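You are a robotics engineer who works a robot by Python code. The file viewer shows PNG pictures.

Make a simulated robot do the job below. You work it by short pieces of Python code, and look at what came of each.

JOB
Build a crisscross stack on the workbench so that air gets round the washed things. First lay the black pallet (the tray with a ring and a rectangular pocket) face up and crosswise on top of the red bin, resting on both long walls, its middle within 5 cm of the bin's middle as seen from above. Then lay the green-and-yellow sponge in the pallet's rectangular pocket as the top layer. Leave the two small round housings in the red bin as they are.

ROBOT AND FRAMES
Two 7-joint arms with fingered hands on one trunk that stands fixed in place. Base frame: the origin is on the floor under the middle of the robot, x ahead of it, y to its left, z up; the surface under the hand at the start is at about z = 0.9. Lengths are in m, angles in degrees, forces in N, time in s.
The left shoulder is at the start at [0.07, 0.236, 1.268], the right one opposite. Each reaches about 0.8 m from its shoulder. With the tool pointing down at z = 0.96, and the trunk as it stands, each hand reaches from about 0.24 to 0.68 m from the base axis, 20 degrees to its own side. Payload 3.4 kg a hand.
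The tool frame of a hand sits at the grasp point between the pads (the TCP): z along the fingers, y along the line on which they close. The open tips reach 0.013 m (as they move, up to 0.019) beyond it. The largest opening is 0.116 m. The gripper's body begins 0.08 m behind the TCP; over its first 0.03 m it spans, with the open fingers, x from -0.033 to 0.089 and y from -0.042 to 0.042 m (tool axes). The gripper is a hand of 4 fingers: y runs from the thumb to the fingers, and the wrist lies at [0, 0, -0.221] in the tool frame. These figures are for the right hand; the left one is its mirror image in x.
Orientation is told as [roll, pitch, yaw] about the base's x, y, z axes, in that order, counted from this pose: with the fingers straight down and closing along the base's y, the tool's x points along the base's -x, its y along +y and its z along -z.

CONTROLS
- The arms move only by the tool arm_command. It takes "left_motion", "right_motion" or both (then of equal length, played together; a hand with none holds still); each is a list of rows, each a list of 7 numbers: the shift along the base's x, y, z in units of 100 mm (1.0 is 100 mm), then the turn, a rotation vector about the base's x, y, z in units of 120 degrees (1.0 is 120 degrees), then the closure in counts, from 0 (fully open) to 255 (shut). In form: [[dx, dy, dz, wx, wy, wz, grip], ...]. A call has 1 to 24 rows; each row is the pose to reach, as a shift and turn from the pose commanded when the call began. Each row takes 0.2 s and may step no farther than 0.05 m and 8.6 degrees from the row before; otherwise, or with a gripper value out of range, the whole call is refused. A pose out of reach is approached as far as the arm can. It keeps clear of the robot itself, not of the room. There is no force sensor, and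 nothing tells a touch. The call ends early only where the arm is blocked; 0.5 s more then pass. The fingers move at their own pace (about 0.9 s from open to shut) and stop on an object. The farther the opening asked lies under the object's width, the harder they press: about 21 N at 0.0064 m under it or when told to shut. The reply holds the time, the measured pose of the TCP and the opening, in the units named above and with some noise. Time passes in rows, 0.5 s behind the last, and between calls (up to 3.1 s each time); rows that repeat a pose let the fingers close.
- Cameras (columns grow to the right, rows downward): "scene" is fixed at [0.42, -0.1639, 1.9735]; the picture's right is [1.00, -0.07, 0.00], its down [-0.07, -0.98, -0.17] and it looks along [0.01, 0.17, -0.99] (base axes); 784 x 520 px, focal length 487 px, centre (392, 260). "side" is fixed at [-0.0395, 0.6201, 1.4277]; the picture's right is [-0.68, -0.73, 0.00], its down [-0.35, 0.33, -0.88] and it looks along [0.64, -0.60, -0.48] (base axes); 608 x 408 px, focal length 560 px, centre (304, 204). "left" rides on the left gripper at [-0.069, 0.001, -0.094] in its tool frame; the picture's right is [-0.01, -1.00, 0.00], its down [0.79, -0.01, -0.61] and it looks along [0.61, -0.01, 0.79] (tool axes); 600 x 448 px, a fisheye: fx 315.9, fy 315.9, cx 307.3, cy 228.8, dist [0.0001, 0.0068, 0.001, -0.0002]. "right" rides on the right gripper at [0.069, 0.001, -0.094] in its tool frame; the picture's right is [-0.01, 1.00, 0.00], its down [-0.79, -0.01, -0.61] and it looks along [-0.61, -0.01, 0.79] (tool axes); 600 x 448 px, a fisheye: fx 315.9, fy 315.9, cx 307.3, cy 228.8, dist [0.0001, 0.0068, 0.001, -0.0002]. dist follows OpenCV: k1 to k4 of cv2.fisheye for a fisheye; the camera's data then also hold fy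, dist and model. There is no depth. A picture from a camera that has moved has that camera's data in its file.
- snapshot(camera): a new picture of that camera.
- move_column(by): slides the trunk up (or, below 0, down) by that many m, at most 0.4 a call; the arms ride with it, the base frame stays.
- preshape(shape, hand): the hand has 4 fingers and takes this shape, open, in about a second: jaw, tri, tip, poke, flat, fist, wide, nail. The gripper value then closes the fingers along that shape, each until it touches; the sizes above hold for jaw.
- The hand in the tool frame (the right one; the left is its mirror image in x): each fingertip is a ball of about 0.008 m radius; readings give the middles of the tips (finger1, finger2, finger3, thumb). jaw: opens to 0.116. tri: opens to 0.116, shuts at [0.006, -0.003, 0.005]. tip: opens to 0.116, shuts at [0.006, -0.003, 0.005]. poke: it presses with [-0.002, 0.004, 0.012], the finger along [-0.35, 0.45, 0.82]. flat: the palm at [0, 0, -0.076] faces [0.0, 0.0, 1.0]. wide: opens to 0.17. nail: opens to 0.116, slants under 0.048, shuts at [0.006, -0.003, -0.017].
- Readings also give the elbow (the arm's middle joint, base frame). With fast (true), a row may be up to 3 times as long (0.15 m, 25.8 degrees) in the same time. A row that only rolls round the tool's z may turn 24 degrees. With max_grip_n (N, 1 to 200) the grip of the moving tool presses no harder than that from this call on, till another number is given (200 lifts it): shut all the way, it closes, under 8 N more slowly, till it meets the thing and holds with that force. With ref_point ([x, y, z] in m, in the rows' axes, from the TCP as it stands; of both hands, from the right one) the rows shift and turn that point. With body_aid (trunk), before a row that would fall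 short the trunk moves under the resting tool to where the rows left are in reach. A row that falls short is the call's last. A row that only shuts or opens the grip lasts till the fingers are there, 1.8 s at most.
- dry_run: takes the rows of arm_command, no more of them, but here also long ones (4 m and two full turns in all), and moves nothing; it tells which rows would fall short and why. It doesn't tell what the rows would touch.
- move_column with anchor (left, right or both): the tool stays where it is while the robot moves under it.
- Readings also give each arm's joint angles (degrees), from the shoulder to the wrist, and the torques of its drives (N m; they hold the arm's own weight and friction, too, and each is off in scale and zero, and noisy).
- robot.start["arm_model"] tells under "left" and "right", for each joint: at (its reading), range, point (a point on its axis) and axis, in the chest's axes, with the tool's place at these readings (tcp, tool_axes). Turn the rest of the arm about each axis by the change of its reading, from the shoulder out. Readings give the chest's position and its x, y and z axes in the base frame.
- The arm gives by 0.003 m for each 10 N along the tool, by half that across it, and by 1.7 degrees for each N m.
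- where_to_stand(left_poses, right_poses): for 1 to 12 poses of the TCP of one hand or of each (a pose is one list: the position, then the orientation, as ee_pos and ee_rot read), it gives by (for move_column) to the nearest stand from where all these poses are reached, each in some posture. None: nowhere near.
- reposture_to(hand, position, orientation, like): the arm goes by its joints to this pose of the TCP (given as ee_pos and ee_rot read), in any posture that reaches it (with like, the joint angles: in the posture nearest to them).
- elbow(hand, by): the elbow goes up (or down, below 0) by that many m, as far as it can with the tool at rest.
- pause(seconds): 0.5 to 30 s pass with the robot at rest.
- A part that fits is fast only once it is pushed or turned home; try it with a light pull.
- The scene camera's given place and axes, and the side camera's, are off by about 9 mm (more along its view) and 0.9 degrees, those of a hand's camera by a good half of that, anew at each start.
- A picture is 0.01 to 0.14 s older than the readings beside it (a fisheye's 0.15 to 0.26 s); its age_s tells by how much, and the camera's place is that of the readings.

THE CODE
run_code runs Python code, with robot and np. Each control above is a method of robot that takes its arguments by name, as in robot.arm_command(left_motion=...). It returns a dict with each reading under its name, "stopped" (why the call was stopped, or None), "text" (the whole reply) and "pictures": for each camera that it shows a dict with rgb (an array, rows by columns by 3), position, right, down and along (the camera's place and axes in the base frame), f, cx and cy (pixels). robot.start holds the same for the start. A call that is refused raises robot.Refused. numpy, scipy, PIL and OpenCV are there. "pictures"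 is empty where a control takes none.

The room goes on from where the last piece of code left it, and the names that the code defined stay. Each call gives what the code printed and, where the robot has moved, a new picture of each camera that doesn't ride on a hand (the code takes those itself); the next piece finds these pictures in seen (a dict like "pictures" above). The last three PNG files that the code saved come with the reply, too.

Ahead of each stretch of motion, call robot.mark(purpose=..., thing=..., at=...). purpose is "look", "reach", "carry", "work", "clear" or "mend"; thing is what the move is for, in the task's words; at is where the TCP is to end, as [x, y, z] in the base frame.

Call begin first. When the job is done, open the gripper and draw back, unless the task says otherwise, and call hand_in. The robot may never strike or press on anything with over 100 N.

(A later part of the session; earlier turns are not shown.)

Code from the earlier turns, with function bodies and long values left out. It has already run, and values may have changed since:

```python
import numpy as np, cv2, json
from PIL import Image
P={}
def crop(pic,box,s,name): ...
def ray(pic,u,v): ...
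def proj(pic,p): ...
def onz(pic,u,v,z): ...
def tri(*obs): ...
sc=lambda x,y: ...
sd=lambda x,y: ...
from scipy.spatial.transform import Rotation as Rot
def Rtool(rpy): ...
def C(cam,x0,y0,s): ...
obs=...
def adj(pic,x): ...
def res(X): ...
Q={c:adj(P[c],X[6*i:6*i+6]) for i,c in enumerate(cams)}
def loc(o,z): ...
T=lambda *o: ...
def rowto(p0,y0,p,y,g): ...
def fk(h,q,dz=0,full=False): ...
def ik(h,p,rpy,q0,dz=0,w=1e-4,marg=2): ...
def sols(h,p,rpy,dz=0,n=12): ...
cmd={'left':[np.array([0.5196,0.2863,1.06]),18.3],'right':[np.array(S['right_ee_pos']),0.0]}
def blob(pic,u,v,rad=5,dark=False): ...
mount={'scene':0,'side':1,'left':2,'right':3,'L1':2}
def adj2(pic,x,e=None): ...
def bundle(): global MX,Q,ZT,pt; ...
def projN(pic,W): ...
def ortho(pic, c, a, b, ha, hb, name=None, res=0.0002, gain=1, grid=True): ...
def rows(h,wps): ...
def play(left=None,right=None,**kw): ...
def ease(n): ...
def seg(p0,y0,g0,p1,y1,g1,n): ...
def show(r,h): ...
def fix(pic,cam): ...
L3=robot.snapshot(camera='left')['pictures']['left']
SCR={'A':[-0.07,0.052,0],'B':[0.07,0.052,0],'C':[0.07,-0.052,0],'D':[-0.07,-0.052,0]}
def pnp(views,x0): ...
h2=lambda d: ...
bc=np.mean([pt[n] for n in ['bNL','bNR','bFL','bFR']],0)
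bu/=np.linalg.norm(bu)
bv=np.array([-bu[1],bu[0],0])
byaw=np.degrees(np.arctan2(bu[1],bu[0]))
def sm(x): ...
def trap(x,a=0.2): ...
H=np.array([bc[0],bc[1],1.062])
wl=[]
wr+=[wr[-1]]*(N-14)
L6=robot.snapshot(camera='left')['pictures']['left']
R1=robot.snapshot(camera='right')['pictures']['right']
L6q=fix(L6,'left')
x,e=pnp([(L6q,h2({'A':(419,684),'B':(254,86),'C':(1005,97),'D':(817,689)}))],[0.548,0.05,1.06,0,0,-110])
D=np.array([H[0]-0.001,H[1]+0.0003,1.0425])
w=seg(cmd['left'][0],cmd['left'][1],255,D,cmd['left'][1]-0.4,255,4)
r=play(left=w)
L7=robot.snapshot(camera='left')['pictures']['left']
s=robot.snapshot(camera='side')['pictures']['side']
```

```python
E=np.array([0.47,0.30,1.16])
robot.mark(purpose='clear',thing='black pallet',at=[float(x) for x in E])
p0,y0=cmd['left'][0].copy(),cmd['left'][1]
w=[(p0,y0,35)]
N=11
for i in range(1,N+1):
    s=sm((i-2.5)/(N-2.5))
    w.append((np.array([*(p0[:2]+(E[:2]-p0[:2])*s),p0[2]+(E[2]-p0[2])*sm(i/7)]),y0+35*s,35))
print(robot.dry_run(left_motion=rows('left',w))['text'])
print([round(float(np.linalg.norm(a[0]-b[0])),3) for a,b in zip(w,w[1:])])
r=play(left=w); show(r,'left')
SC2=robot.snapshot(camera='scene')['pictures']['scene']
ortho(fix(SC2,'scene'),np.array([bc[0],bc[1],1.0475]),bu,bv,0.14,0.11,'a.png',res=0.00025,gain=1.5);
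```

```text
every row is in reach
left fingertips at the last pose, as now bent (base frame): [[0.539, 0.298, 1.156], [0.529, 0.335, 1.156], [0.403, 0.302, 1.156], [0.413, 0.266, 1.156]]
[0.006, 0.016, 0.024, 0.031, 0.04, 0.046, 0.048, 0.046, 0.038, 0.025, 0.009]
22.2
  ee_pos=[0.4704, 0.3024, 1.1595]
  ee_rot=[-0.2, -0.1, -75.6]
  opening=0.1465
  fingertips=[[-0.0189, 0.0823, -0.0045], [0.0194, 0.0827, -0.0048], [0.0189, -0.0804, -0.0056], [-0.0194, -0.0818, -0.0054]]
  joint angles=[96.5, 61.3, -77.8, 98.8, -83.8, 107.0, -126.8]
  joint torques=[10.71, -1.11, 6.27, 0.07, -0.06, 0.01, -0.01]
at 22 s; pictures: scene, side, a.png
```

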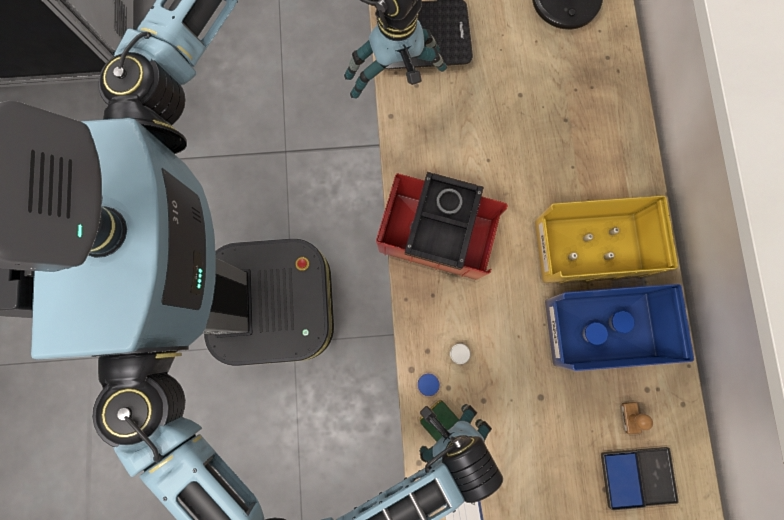

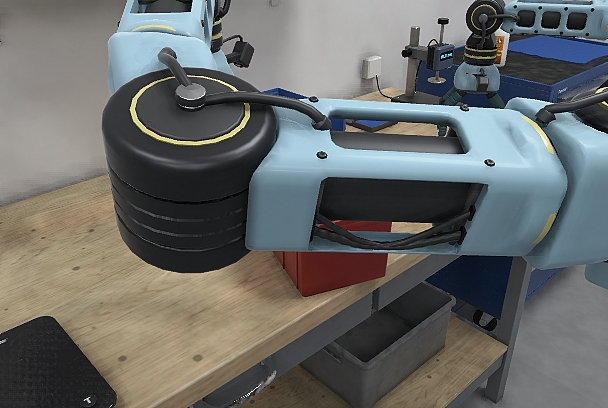

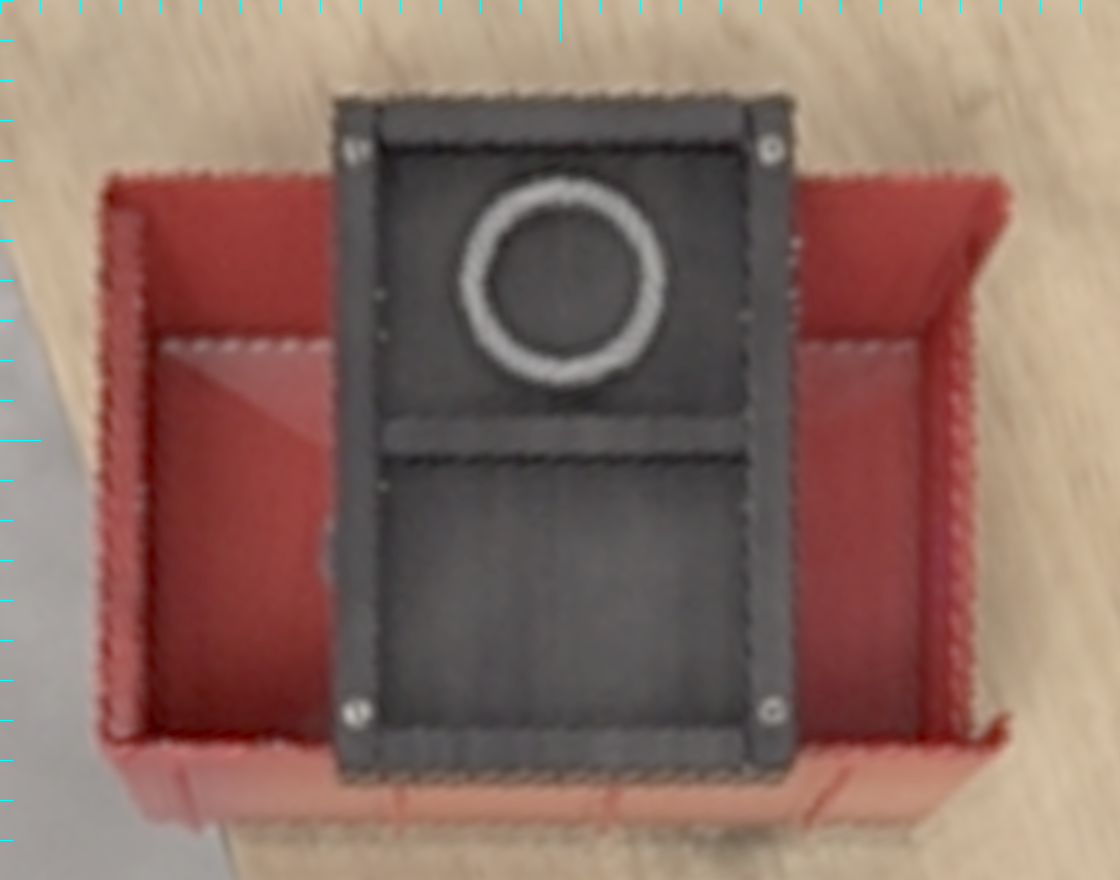

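```python
R1b=robot.snapshot(camera='right')['pictures']['right']
P['R1']=R1b; mount['R1']=3
for n,a in [('k4',(789,106)),('k5',(861,294)),('k6',(380,294))]:
    b=blob(R1b,a[0]/2,a[1]/2,rad=11,dark=True); print(n,np.array(b)*2); obs[n].append(('R1',*b))
P['L3']=L3; mount['L3']=2
obs['k1'].append(('L3',*blob(L3,316/2,505/2,12,True))); obs['k3'].append(('L3',*blob(L3,123/2,292/2,12,True)))
bundle()
def greenmask(im):
    im=im.astype(float); return (im[...,1]-im[...,0])
sy=np.radians(-51.5); sa=np.array([np.cos(sy),np.sin(sy),0]); sb=np.array([-sa[1],sa[0],0])
def edges(pic,c,a,b,ha=0.06,hb=0.045):
    im=ortho(pic,c,a,b,ha,hb).astype(float); g=im[...,0]; n0,n1=g.shape
    def cross(pr):
        m=len(pr)//2; out=[]
        for half in (pr[:m][::-1],pr[m:]):
            base=np.median(half[20:100]); i0=np.argmax(half>base+25); hi=half[i0:i0+14].max(); t=(base+hi)/2
            i=np.argmax(half>t); out.append((i-1+(t-half[i-1])/(half[i]-half[i-1])+.5)*0.2)
        return out
    res=[]
    for k in (-80,80): res.append(cross(g[n0//2+k-15:n0//2+k+15].mean(0)))
    for k in (-150,150): res.append(cross(g[:,n1//2+k-15:n1//2+k+15].mean(1)))
    return np.round(res,1).tolist()
for z in (0.928,0.930,0.932):
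    for c in ('R1','right','scene'):
        print(z,c,edges(Q[c],np.array([0.528,-0.357,z]),sa,sb))
ims=[ortho(Q[c],np.array([0.528,-0.357,0.930]),sa,sb,0.06,0.045,gain=1.5) for c in ('R1','right','scene','side')]
Image.fromarray(np.vstack([np.hstack(ims[:2]),np.hstack(ims[2:])])).save('a.png')
```

```text
k4 [785.6634 113.502 ]
k5 [877.2376 329.7422]
k6 [381.8589 298.678 ]
cost 62.085325409394265 table 0.8987136528412552
[[ 0.0004  0.0035  0.0038 -0.0074  0.0116  0.0015]
 [ 0.001  -0.0007  0.0078  0.0057 -0.0098  0.0006]
 [-0.0024 -0.0035  0.0026  0.0002 -0.0028 -0.0071]
 [-0.0001  0.001  -0.0029  0.     -0.0032  0.0052]]
A [0.4377 0.313  0.9224] 0.3
B [0.5711 0.3567 0.9224] 0.4
C [0.6032 0.2577 0.9224] 0.4
D [0.4698 0.2138 0.9224] 0.2
ring [0.4836 0.273  0.9175] 0.3
k1 [0.4691 0.3446 0.8986] 0.3
k2 [0.6857 0.2205 0.8987] 0.2
k3 [0.5357 0.4173 0.8987] 0.5
k4 [ 0.5442 -0.2812  0.8987] 0.4
k5 [ 0.6207 -0.314   0.8988] 10.5
k6 [ 0.4692 -0.4267  0.8987] 0.5
k7 [ 0.5071 -0.2008  0.8987] 0.2
k8 [ 0.4694 -0.2371  0.8987] 0.2
white [ 0.5726 -0.2105  0.9277] 1.1
lid [ 0.5023 -0.2694  0.9039] 0.0
grey [0.5108 0.0653 0.9308] 0.5
blue [0.5867 0.0387 0.9312] 0.1
bNL [0.4662 0.1591 1.0234] 0.7
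bNR [0.4163 0.0233 1.023 ] 0.8
bFL [0.6812 0.0804 1.0233] 0.3
bFR [ 0.6314 -0.0553  1.0235] 0.5
0.928 R1 [[46.5, 48.4], [47.0, 47.8], [32.9, 31.8], [31.8, 32.7]]
0.928 right [[48.0, 48.9], [48.7, 48.1], [33.9, 30.6], [32.8, 31.5]]
0.928 scene [[46.4, 48.8], [47.2, 48.3], [33.1, 31.8], [32.2, 32.8]]
0.93 R1 [[46.7, 47.1], [47.3, 46.6], [32.5, 31.5], [31.4, 32.4]]
0.93 right [[49.1, 47.3], [49.8, 46.5], [34.0, 30.0], [33.0, 30.9]]
0.93 scene [[46.7, 48.3], [47.6, 47.7], [33.0, 31.7], [32.2, 32.7]]
0.932 R1 [[47.0, 45.9], [47.6, 45.4], [32.2, 31.1], [31.1, 32.1]]
0.932 right [[50.1, 45.7], [50.8, 44.9], [34.1, 29.4], [33.1, 30.3]]
0.932 scene [[47.0, 47.8], [47.9, 47.3], [33.0, 31.5], [32.2, 32.5]]
at 22 s; pictures: a.png
```

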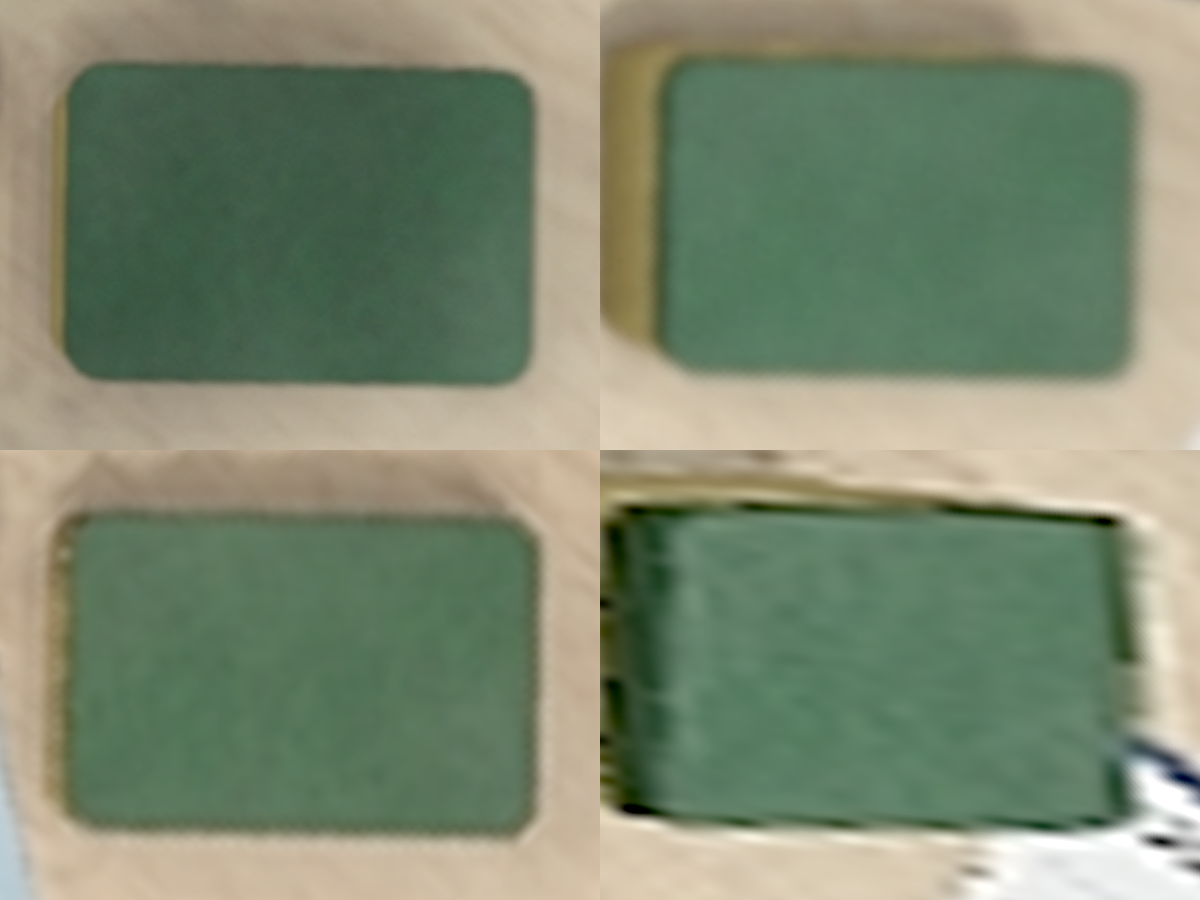

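```python
for n,a in [('k4',(789,106)),('k5',(861,294)),('k6',(380,294))]: obs[n][-1]=('R1',a[0]/2,a[1]/2)
obs['k1'][-1]=('L3',316/2,505/2); obs['k3'][-1]=('L3',123/2,292/2)
bundle()
for z in (0.928,0.930,0.932):
    for c in ('R1','right','scene'):
        print(z,c,edges(Q[c],np.array([0.528,-0.357,z]),sa,sb))
# side view: rectify the sponge's end face
for k,nm in ((-0.047,'a.png'),):
    ortho(Q['side'],np.array([0.528,-0.357,0.915])+k*sa,-sb,np.array([0,0,1.]),0.05,0.03,nm,res=0.0001,gain=1.3)
ortho(Q['right'],np.array([0.528,-0.357,0.915])-0.047*sa,-sb,np.array([0,0,1.]),0.05,0.03,'b.png',res=0.0001,gain=1.3)
crop(R1b,(235,40,380,210),7,'c.png')
```

```text
cost 21.27601277239436 table 0.8994373926071475
[[ 0.0013  0.0041  0.0064 -0.0054  0.0105  0.0012]
 [ 0.0012 -0.0012  0.0079  0.0051 -0.0105  0.0008]
 [-0.0031 -0.003   0.0026  0.0001 -0.0031 -0.0082]
 [ 0.0005  0.0014 -0.0024  0.0008 -0.0007  0.0069]]
A [0.4372 0.3138 0.9232] 0.3
B [0.5704 0.3574 0.9231] 0.4
C [0.6025 0.2587 0.9232] 0.4
D [0.4694 0.2147 0.9232] 0.1
ring [0.4832 0.2739 0.9183] 0.3
k1 [0.4686 0.3454 0.8994] 0.4
k2 [0.6847 0.2216 0.8995] 0.3
k3 [0.5351 0.4179 0.8994] 0.5
k4 [ 0.5443 -0.2785  0.8995] 0.2
k5 [ 0.6162 -0.3105  0.8994] 0.2
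k6 [ 0.4692 -0.4243  0.8994] 0.4
k7 [ 0.5066 -0.1989  0.8994] 0.2
k8 [ 0.4691 -0.2352  0.8994] 0.3
white [ 0.572  -0.2086  0.9283] 0.9
lid [ 0.502  -0.2674  0.9044] 0.1
grey [0.5104 0.0665 0.9315] 0.5
blue [0.5862 0.04   0.9317] 0.1
bNL [0.4659 0.16   1.0239] 0.6
bNR [0.4162 0.0243 1.0235] 0.8
bFL [0.6803 0.0815 1.0238] 0.2
bFR [ 0.6308 -0.0541  1.0239] 0.4
0.928 R1 [[45.7, 49.3], [46.3, 48.7], [34.2, 30.5], [33.1, 31.5]]
0.928 right [[49.6, 46.8], [50.3, 45.9], [34.8, 29.4], [33.8, 30.2]]
0.928 scene [[48.4, 46.3], [49.3, 45.9], [34.1, 30.4], [33.4, 31.3]]
0.93 R1 [[45.9, 48.1], [46.5, 47.4], [33.9, 30.2], [32.7, 31.2]]
0.93 right [[50.7, 45.1], [51.4, 44.3], [34.9, 28.8], [34.0, 29.7]]
0.93 scene [[48.7, 45.8], [49.6, 45.4], [34.1, 30.2], [33.3, 31.2]]
0.932 R1 [[46.2, 46.8], [46.8, 46.2], [33.5, 29.9], [32.3, 30.9]]
0.932 right [[51.8, 43.5], [52.5, 42.7], [35.0, 28.2], [34.1, 29.1]]
0.932 scene [[49.1, 45.3], [49.9, 44.9], [34.1, 30.1], [33.3, 31.1]]
at 22 s; pictures: a.png, b.png, c.png
```

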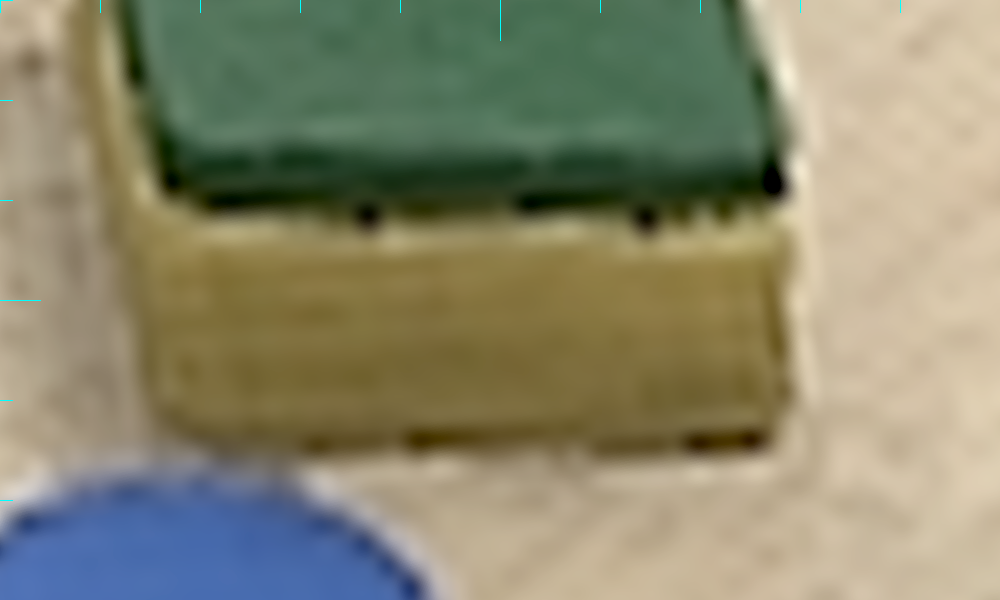

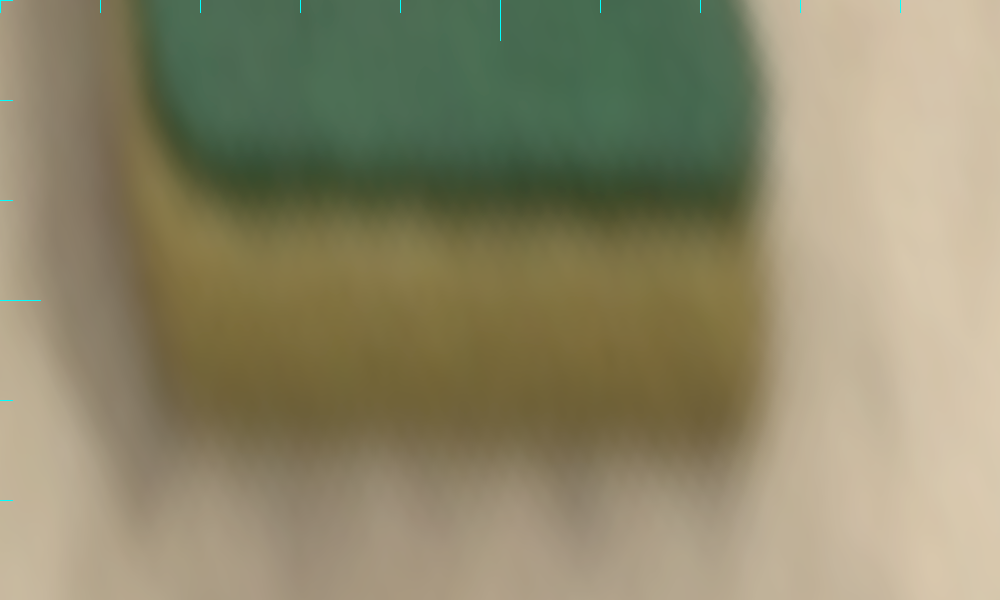

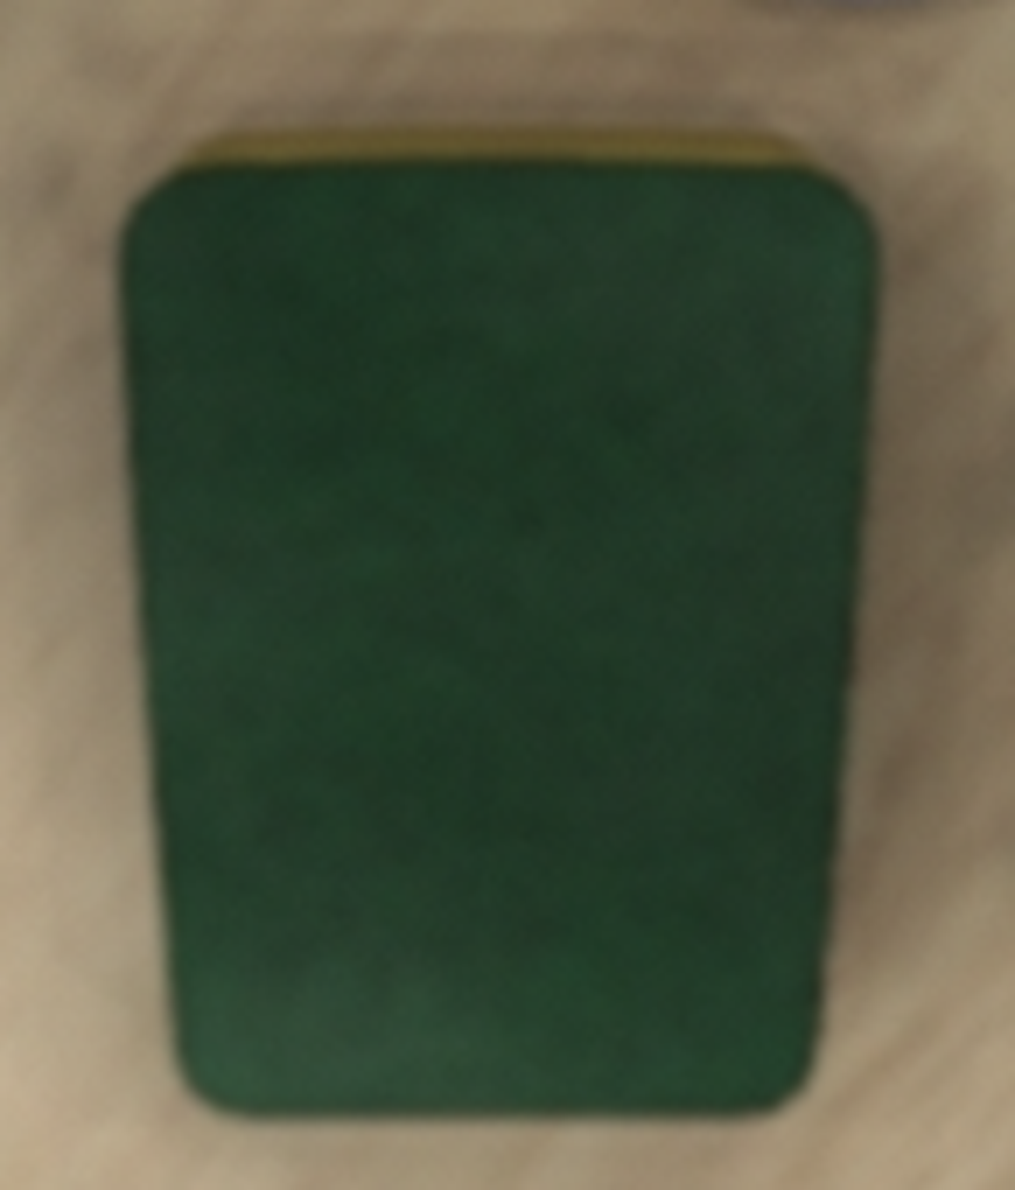

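```python
P['R1']=R1
bundle()
R1c=robot.snapshot(camera='right')['pictures']['right']
for nm,pic in (('R1',Q['R1']),('R1b',fix(R1b,'right')),('R1c',fix(R1c,'right')),('scene',Q['scene'])):
    print(nm,edges(pic,np.array([0.528,-0.357,0.9295]),sa,sb))
L7q=fix(L7,'left')
x7,e=pnp([(L7q,h2({'A':(419,685),'B':(254,85),'C':(1004,96),'D':(817,690)}))],[0.548,0.05,1.05,0,0,-110]); print(x7,e)
R7=Rot.from_euler('xyz',x7[3:],degrees=True).as_matrix()
ortho(L7q,x7[:3]+0.03*R7[:,0],R7[:,0],R7[:,1],0.06,0.062,'a.png',res=0.0001,gain=2.2)
im=np.array(Image.open('a.png')).astype(float); Image.fromarray(np.clip((im-50)*2.2,0,255).astype(np.uint8)).save('a.png')
```

```text
cost 21.040937458045903 table 0.8994372796676049
[[ 0.0014  0.004   0.0064 -0.0055  0.0099  0.0019]
 [ 0.0008 -0.0012  0.0076  0.0048 -0.0098  0.0009]
 [-0.0033 -0.0028  0.0027 -0.     -0.0034 -0.0078]
 [ 0.0007  0.0011 -0.0028  0.0012 -0.0011  0.0077]]
A [0.437  0.3139 0.9232] 0.3
B [0.5701 0.3575 0.9231] 0.4
C [0.6022 0.2587 0.9232] 0.4
D [0.4691 0.2149 0.9232] 0.1
ring [0.4829 0.274  0.9183] 0.3
k1 [0.4683 0.3455 0.8994] 0.4
k2 [0.6843 0.2216 0.8995] 0.3
k3 [0.5349 0.418  0.8994] 0.5
k4 [ 0.5436 -0.2784  0.8995] 0.2
k5 [ 0.6155 -0.3105  0.8994] 0.2
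k6 [ 0.4685 -0.4244  0.8994] 0.4
k7 [ 0.506  -0.1988  0.8994] 0.2
k8 [ 0.4685 -0.2351  0.8994] 0.2
white [ 0.5714 -0.2085  0.9283] 1.0
lid [ 0.5013 -0.2673  0.9045] 0.1
grey [0.51   0.0666 0.9315] 0.5
blue [0.5857 0.04   0.9317] 0.1
bNL [0.4656 0.1602 1.024 ] 0.6
bNR [0.4158 0.0245 1.0235] 0.8
bFL [0.68   0.0815 1.0238] 0.2
bFR [ 0.6303 -0.0541  1.0239] 0.4
R1 [[49.0, 46.1], [49.2, 45.5], [33.7, 30.9], [32.8, 31.8]]
R1b [[46.5, 47.8], [47.2, 47.2], [34.3, 30.0], [33.1, 31.0]]
R1c [[46.5, 47.8], [47.1, 47.1], [34.3, 30.0], [33.1, 31.0]]
scene [[49.1, 45.5], [50.0, 45.0], [33.6, 30.7], [32.8, 31.8]]
[   0.5497    0.0516    1.0493   -0.501    -0.083  -110.1764] 0.28566488670392687
at 22 s; pictures: a.png
```

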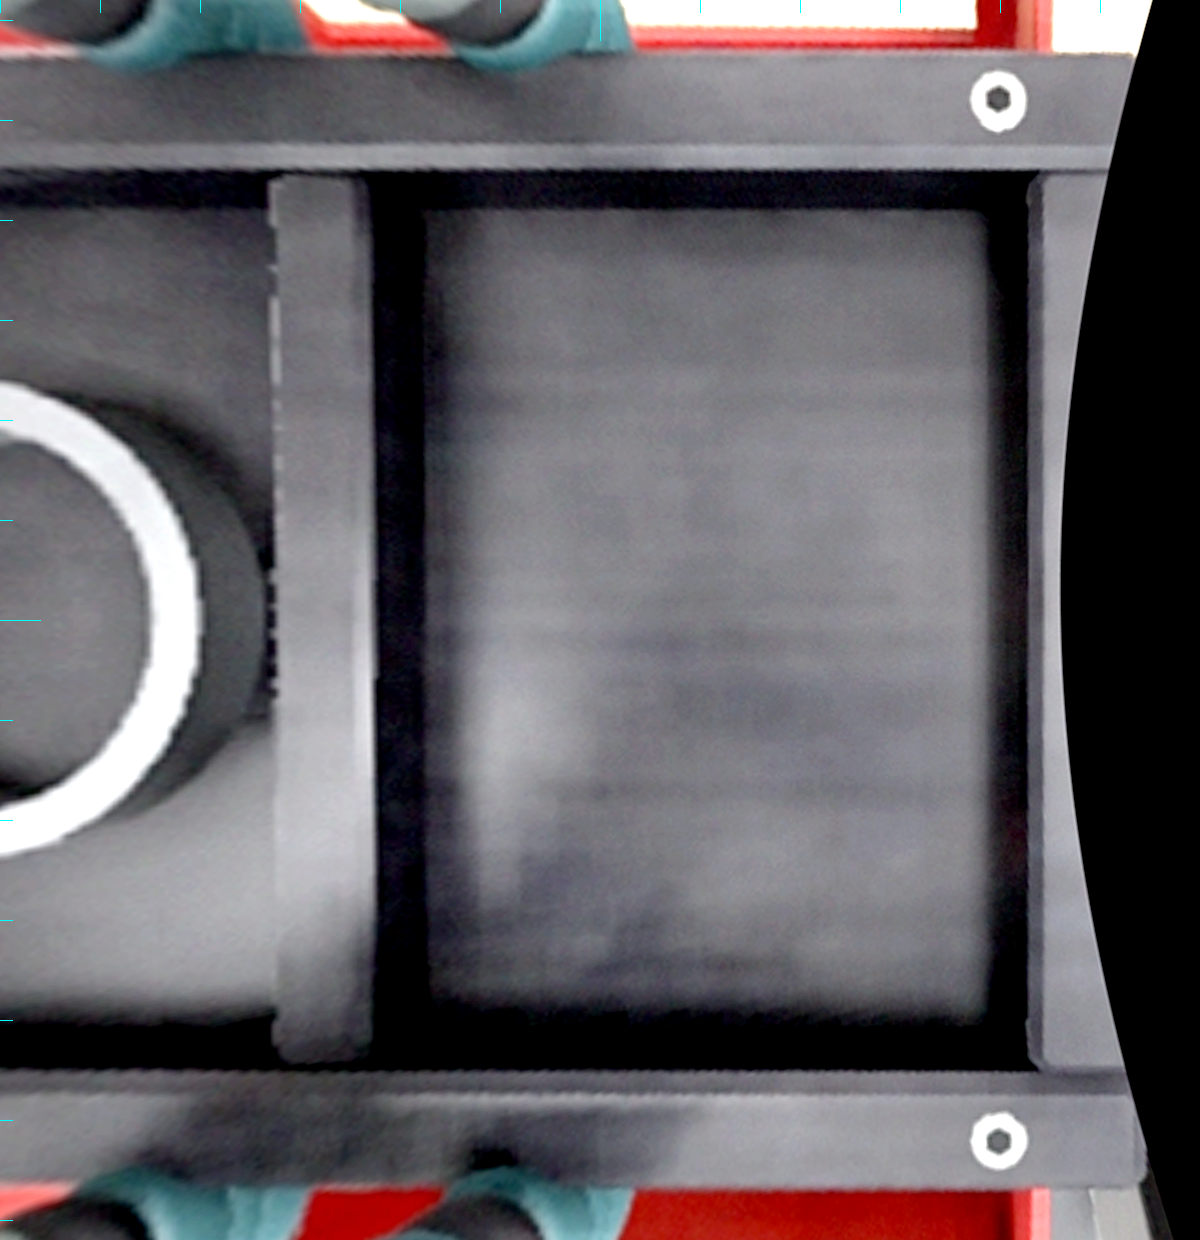

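```python
GS=np.array([0.529,-0.3555,0.9255])
robot.mark(purpose='reach',thing='green-and-yellow sponge',at=[float(x) for x in GS])
w=seg(cmd['right'][0],cmd['right'][1],50,GS,-52.6,62,6)
r=play(right=w); show(r,'right')
R2=robot.snapshot(camera='right')['pictures']['right']
crop(R2,(0,0,600,448),2,'a.png')
sy=np.radians(-52.6); sa=np.array([np.cos(sy),np.sin(sy),0]); sb=np.array([-sa[1],sa[0],0])
ortho(fix(R2,'right'),np.array([*r['right_ee_pos'][:2],0.9295]),sa,sb,0.06,0.05,'b.png',res=0.00012,gain=1.5);
```

```text
24.0
  ee_pos=[0.5288, -0.3539, 0.9269]
  ee_rot=[0.1, 0.1, -52.7]
  opening=0.0891
  fingertips=[[0.019, 0.0513, 0.005], [-0.0191, 0.0518, 0.0061], [-0.0196, -0.0518, 0.0045], [0.0179, -0.0535, 0.0039]]
  joint angles=[74.4, 55.3, -87.9, 78.0, -96.4, 77.5, 165.8]
  joint torques=[12.7, 2.23, 6.44, 1.15, 0.06, 0.24, -0.05]
at 24 s; pictures: scene, side, a.png, b.png
```

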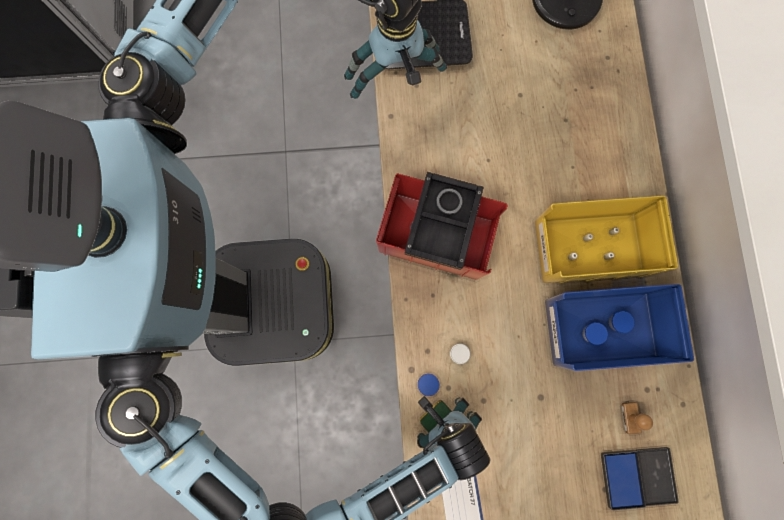

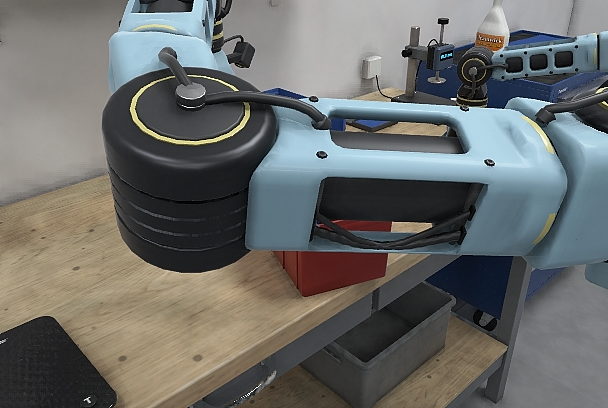

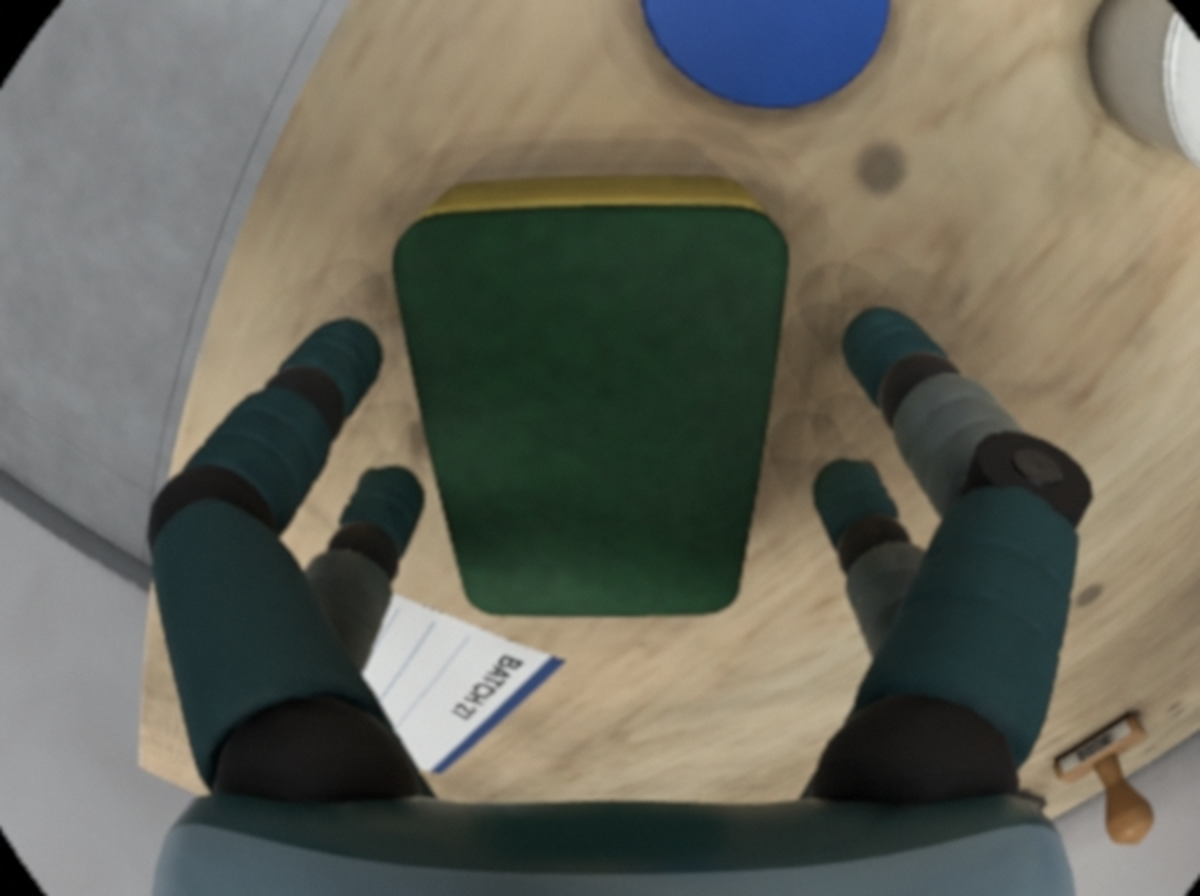

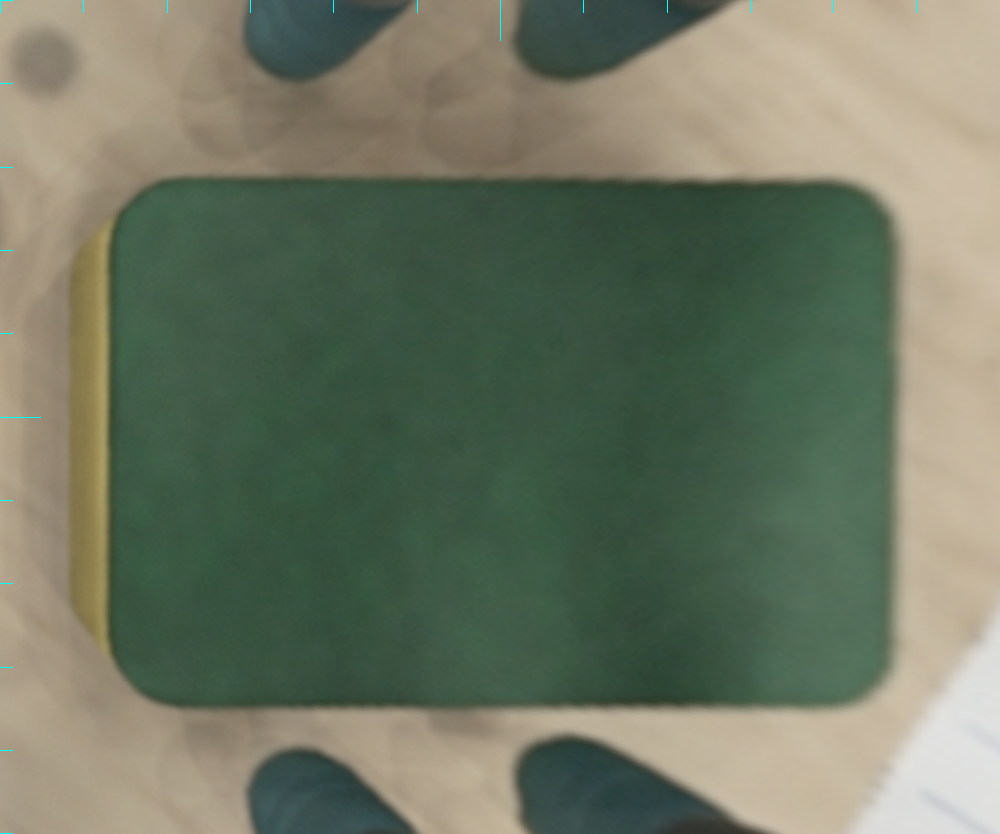

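```python
GS2=GS-0.002*sb
r=play(right=[(GS2,-52.6,100),(GS2,-52.6,255),(GS2,-52.6,255)],max_grip_n=15); show(r,'right')
R3=robot.snapshot(camera='right')['pictures']['right']
crop(R3,(0,0,600,448),2,'a.png')
```

```text
26.7
  ee_pos=[0.5272, -0.3557, 0.9282]
  ee_rot=[0.1, 0.2, -52.7]
  opening=0.0278
  fingertips=[[0.0189, 0.0194, 0.0032], [-0.0188, 0.0179, 0.0035], [-0.0191, -0.0177, 0.0032], [0.0189, -0.0173, 0.0024]]
  joint angles=[74.4, 55.4, -87.8, 77.6, -96.2, 77.7, 165.4]
  joint torques=[11.11, 1.44, 5.08, 0.36, -0.2, 0.07, -0.02]
at 27 s; pictures: scene, side, a.png
```

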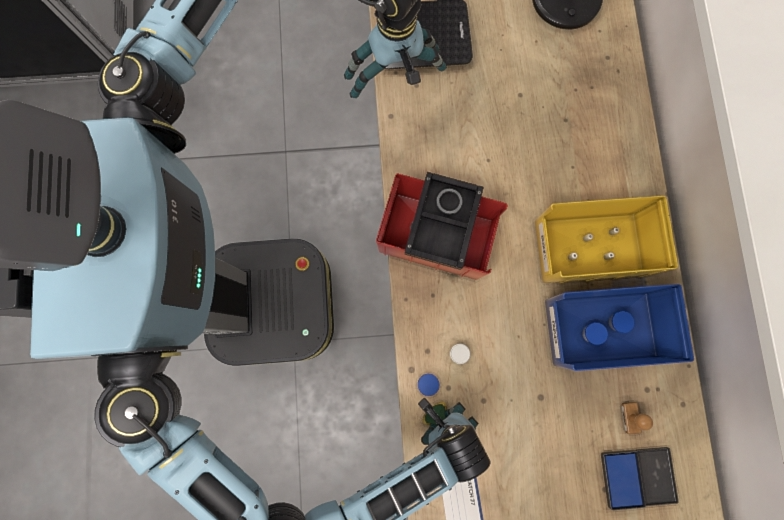

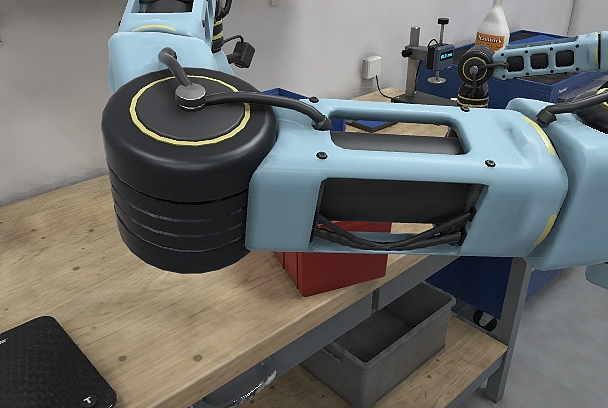

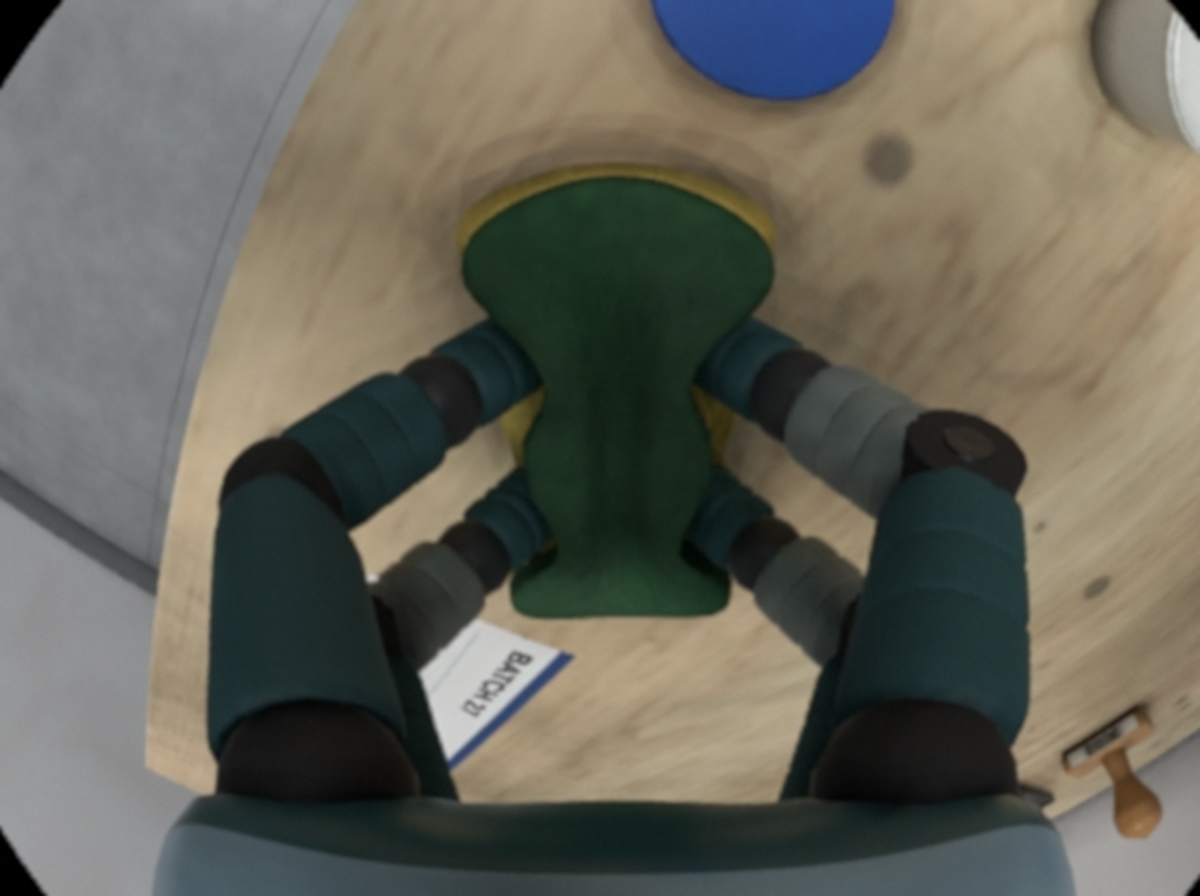

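```python
robot.mark(purpose='carry',thing='green-and-yellow sponge',at=[0.535,0.016,1.064])
w=[(GS2,-52.6,140)]+[(GS2+[0,0,dz],-52.6,140) for dz in (0.004,0.014,0.03,0.045)]
r=play(right=w); show(r,'right')
R4=robot.snapshot(camera='right')['pictures']['right']
crop(R4,(0,0,600,448),2,'a.png')
```

```text
29.5
  ee_pos=[0.5278, -0.357, 0.97]
  ee_rot=[0.0, 0.2, -52.7]
  opening=0.0398
  fingertips=[[0.0191, 0.0298, 0.0049], [-0.0187, 0.0306, 0.0055], [-0.0197, -0.0301, 0.0051], [0.019, -0.0283, 0.0052]]
  joint angles=[78.0, 57.5, -85.9, 80.9, -95.3, 83.0, 166.2]
  joint torques=[13.09, 1.08, 6.64, 1.2, -0.01, 0.26, 0.03]
at 29 s; pictures: scene, side, a.png
```

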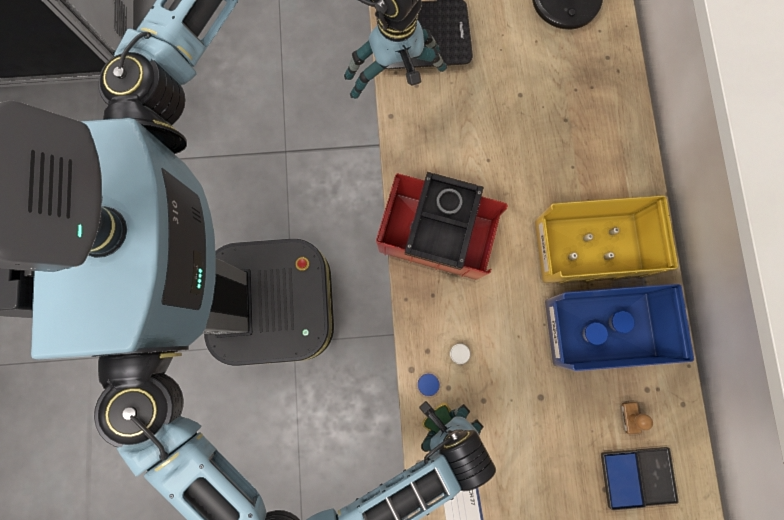

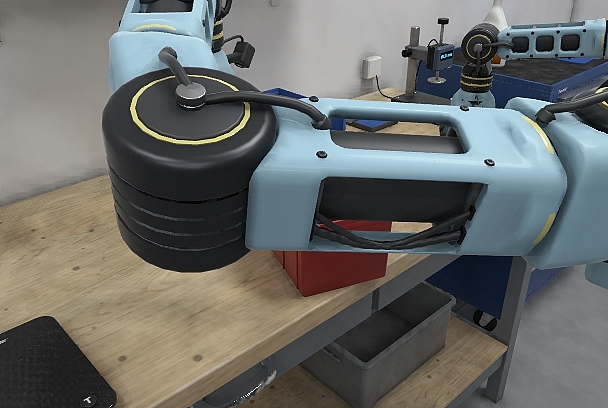

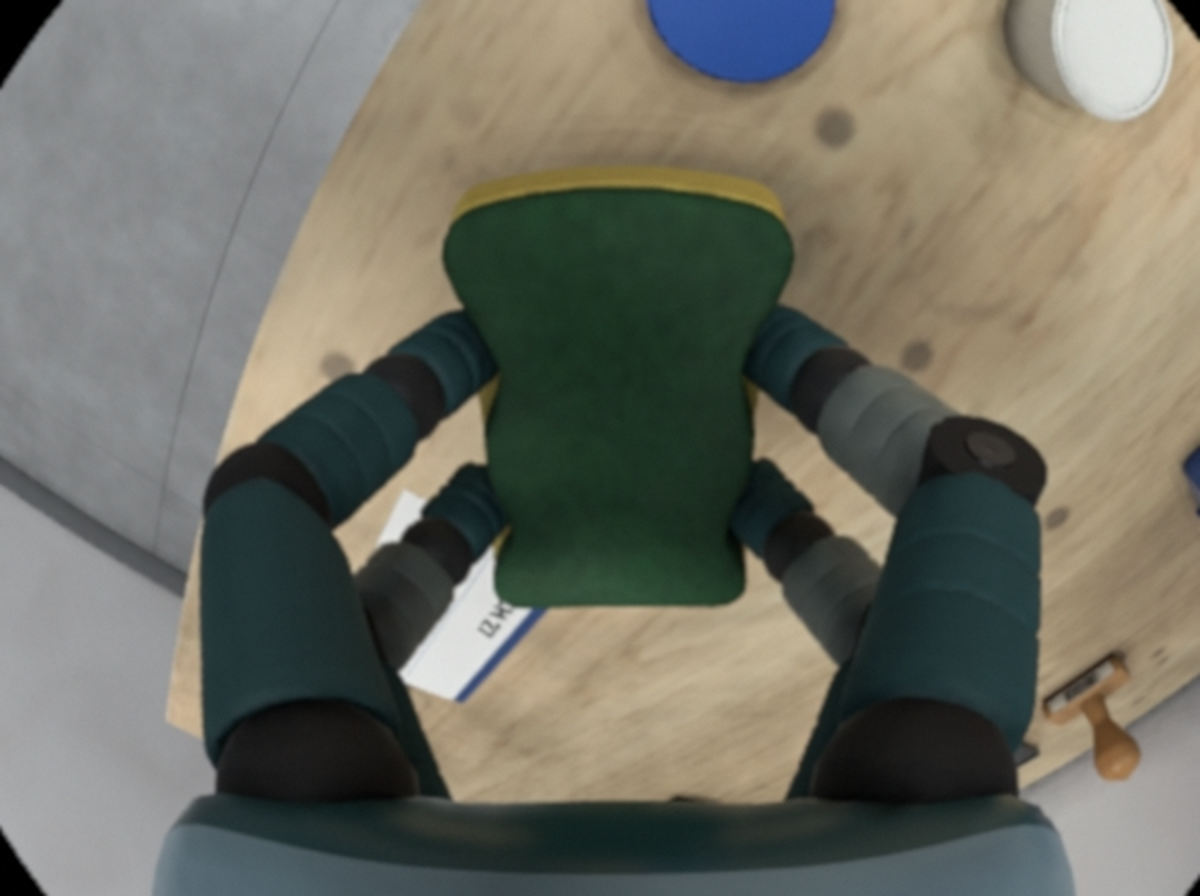

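```python
SC3=fix(robot.snapshot(camera='scene')['pictures']['scene'],'scene')
pz=1.048
c0=np.array([0.549,0.053,pz]); pu=-bv; pv=bu
ps={}
for n,s in SCR.items():
    g=proj(SC3,c0+s[0]*pu+s[1]*pv); a,b=blob(SC3,g[0],g[1],2); ps[n]=onz(SC3,a,b,pz); print(n,np.round(g,1),round(a,1),round(b,1),ps[n])
pc=np.mean(list(ps.values()),0); pu=ps['B']-ps['A']+ps['C']-ps['D']; pu/=np.linalg.norm(pu); pv=np.array([-pu[1],pu[0],0])
pyaw=np.degrees(np.arctan2(pu[1],pu[0])); PK=pc+0.0385*pu; print(pc,pyaw,PK)
N=15; p0=cmd['right'][0].copy(); y0=cmd['right'][1]; HS=np.array([PK[0]+0.001,PK[1]-0.0005,1.089]); ty=-20.2; w=[]
for i in range(1,N+1):
    s=sm((i-1)/(N-2))
    w.append((np.array([*(p0[:2]+(HS[:2]-p0[:2])*s),p0[2]+(1.115-p0[2])*sm(i/8)+(HS[2]-1.115)*sm((i-10)/5)]),y0+(ty-y0)*s,140))
print([round(float(np.linalg.norm(a[0]-b[0])),3) for a,b in zip(w,w[1:])])
d=robot.dry_run(right_motion=rows('right',w+[(HS-[0,0,0.03],ty,140)]))['text']; print(d)
```

```text
A [479.3 193.6] 479.3 192.7 [0.6221 0.1026 1.048 ]
B [461.5 261.5] 461.7 260.4 [ 0.5744 -0.0286  1.048 ]
C [409.1 246.8] 409.3 246.2 [0.4766 0.0065 1.048 ]
D [428.1 179.6] 428.2 178.7 [0.5247 0.1383 1.048 ]
[0.5495 0.0547 1.048 ] -110.02769020442334 [0.5363 0.0185 1.048 ]
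[0.017, 0.028, 0.038, 0.044, 0.046, 0.047, 0.046, 0.044, 0.04, 0.034, 0.026, 0.018, 0.008, 0.002]
every row is in reach
right fingertips at the last pose, as now bent (base frame): [[0.529, 0.052, 1.054], [0.565, 0.039, 1.054], [0.544, -0.017, 1.054], [0.51, -0.002, 1.054]]
at 29 s; pictures: scene, side
```

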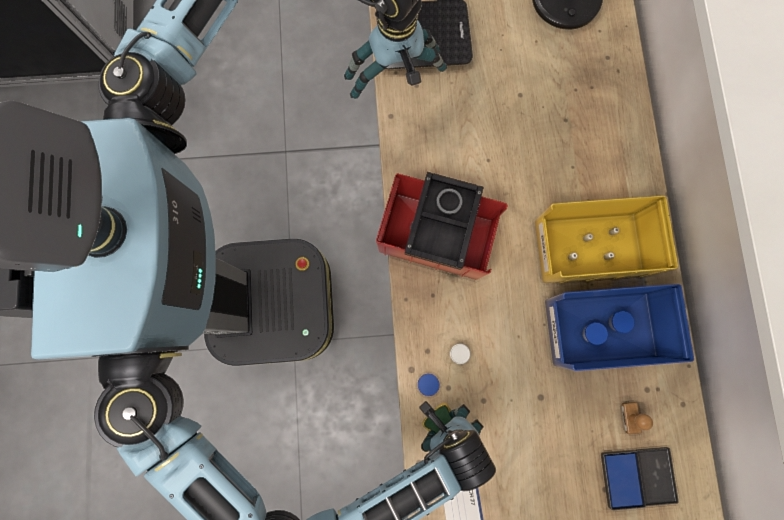

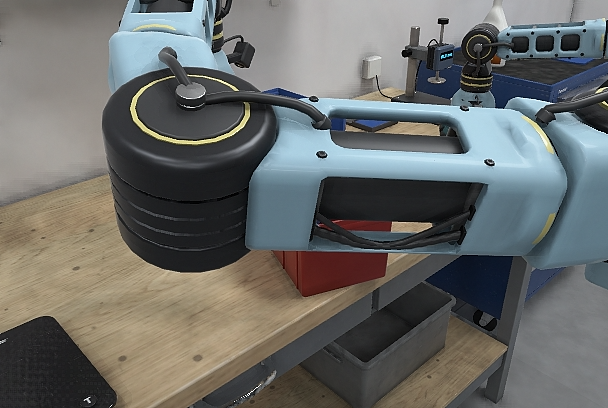

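```python
r=play(right=w); show(r,'right')
R5=robot.snapshot(camera='right')['pictures']['right']
crop(R5,(0,0,600,448),2,'a.png')
im=np.array(Image.open('a.png')).astype(float); Image.fromarray(np.clip((im/255)**0.65*290-10,0,255).astype(np.uint8)).save('a.png')
```

```text
33.9
  ee_pos=[0.5384, 0.0172, 1.0913]
  ee_rot=[0.1, 0.1, -20.2]
  opening=0.0422
  fingertips=[[0.0191, 0.0298, 0.0049], [-0.0187, 0.0306, 0.0055], [-0.0197, -0.0301, 0.0051], [0.0187, -0.0286, 0.0049]]
  joint angles=[86.0, 1.6, -73.1, 59.6, -102.1, 102.1, 166.2]
  joint torques=[15.05, 0.13, 5.55, 1.92, 0.03, 0.23, 0.05]
at 34 s; pictures: scene, side, a.png
```

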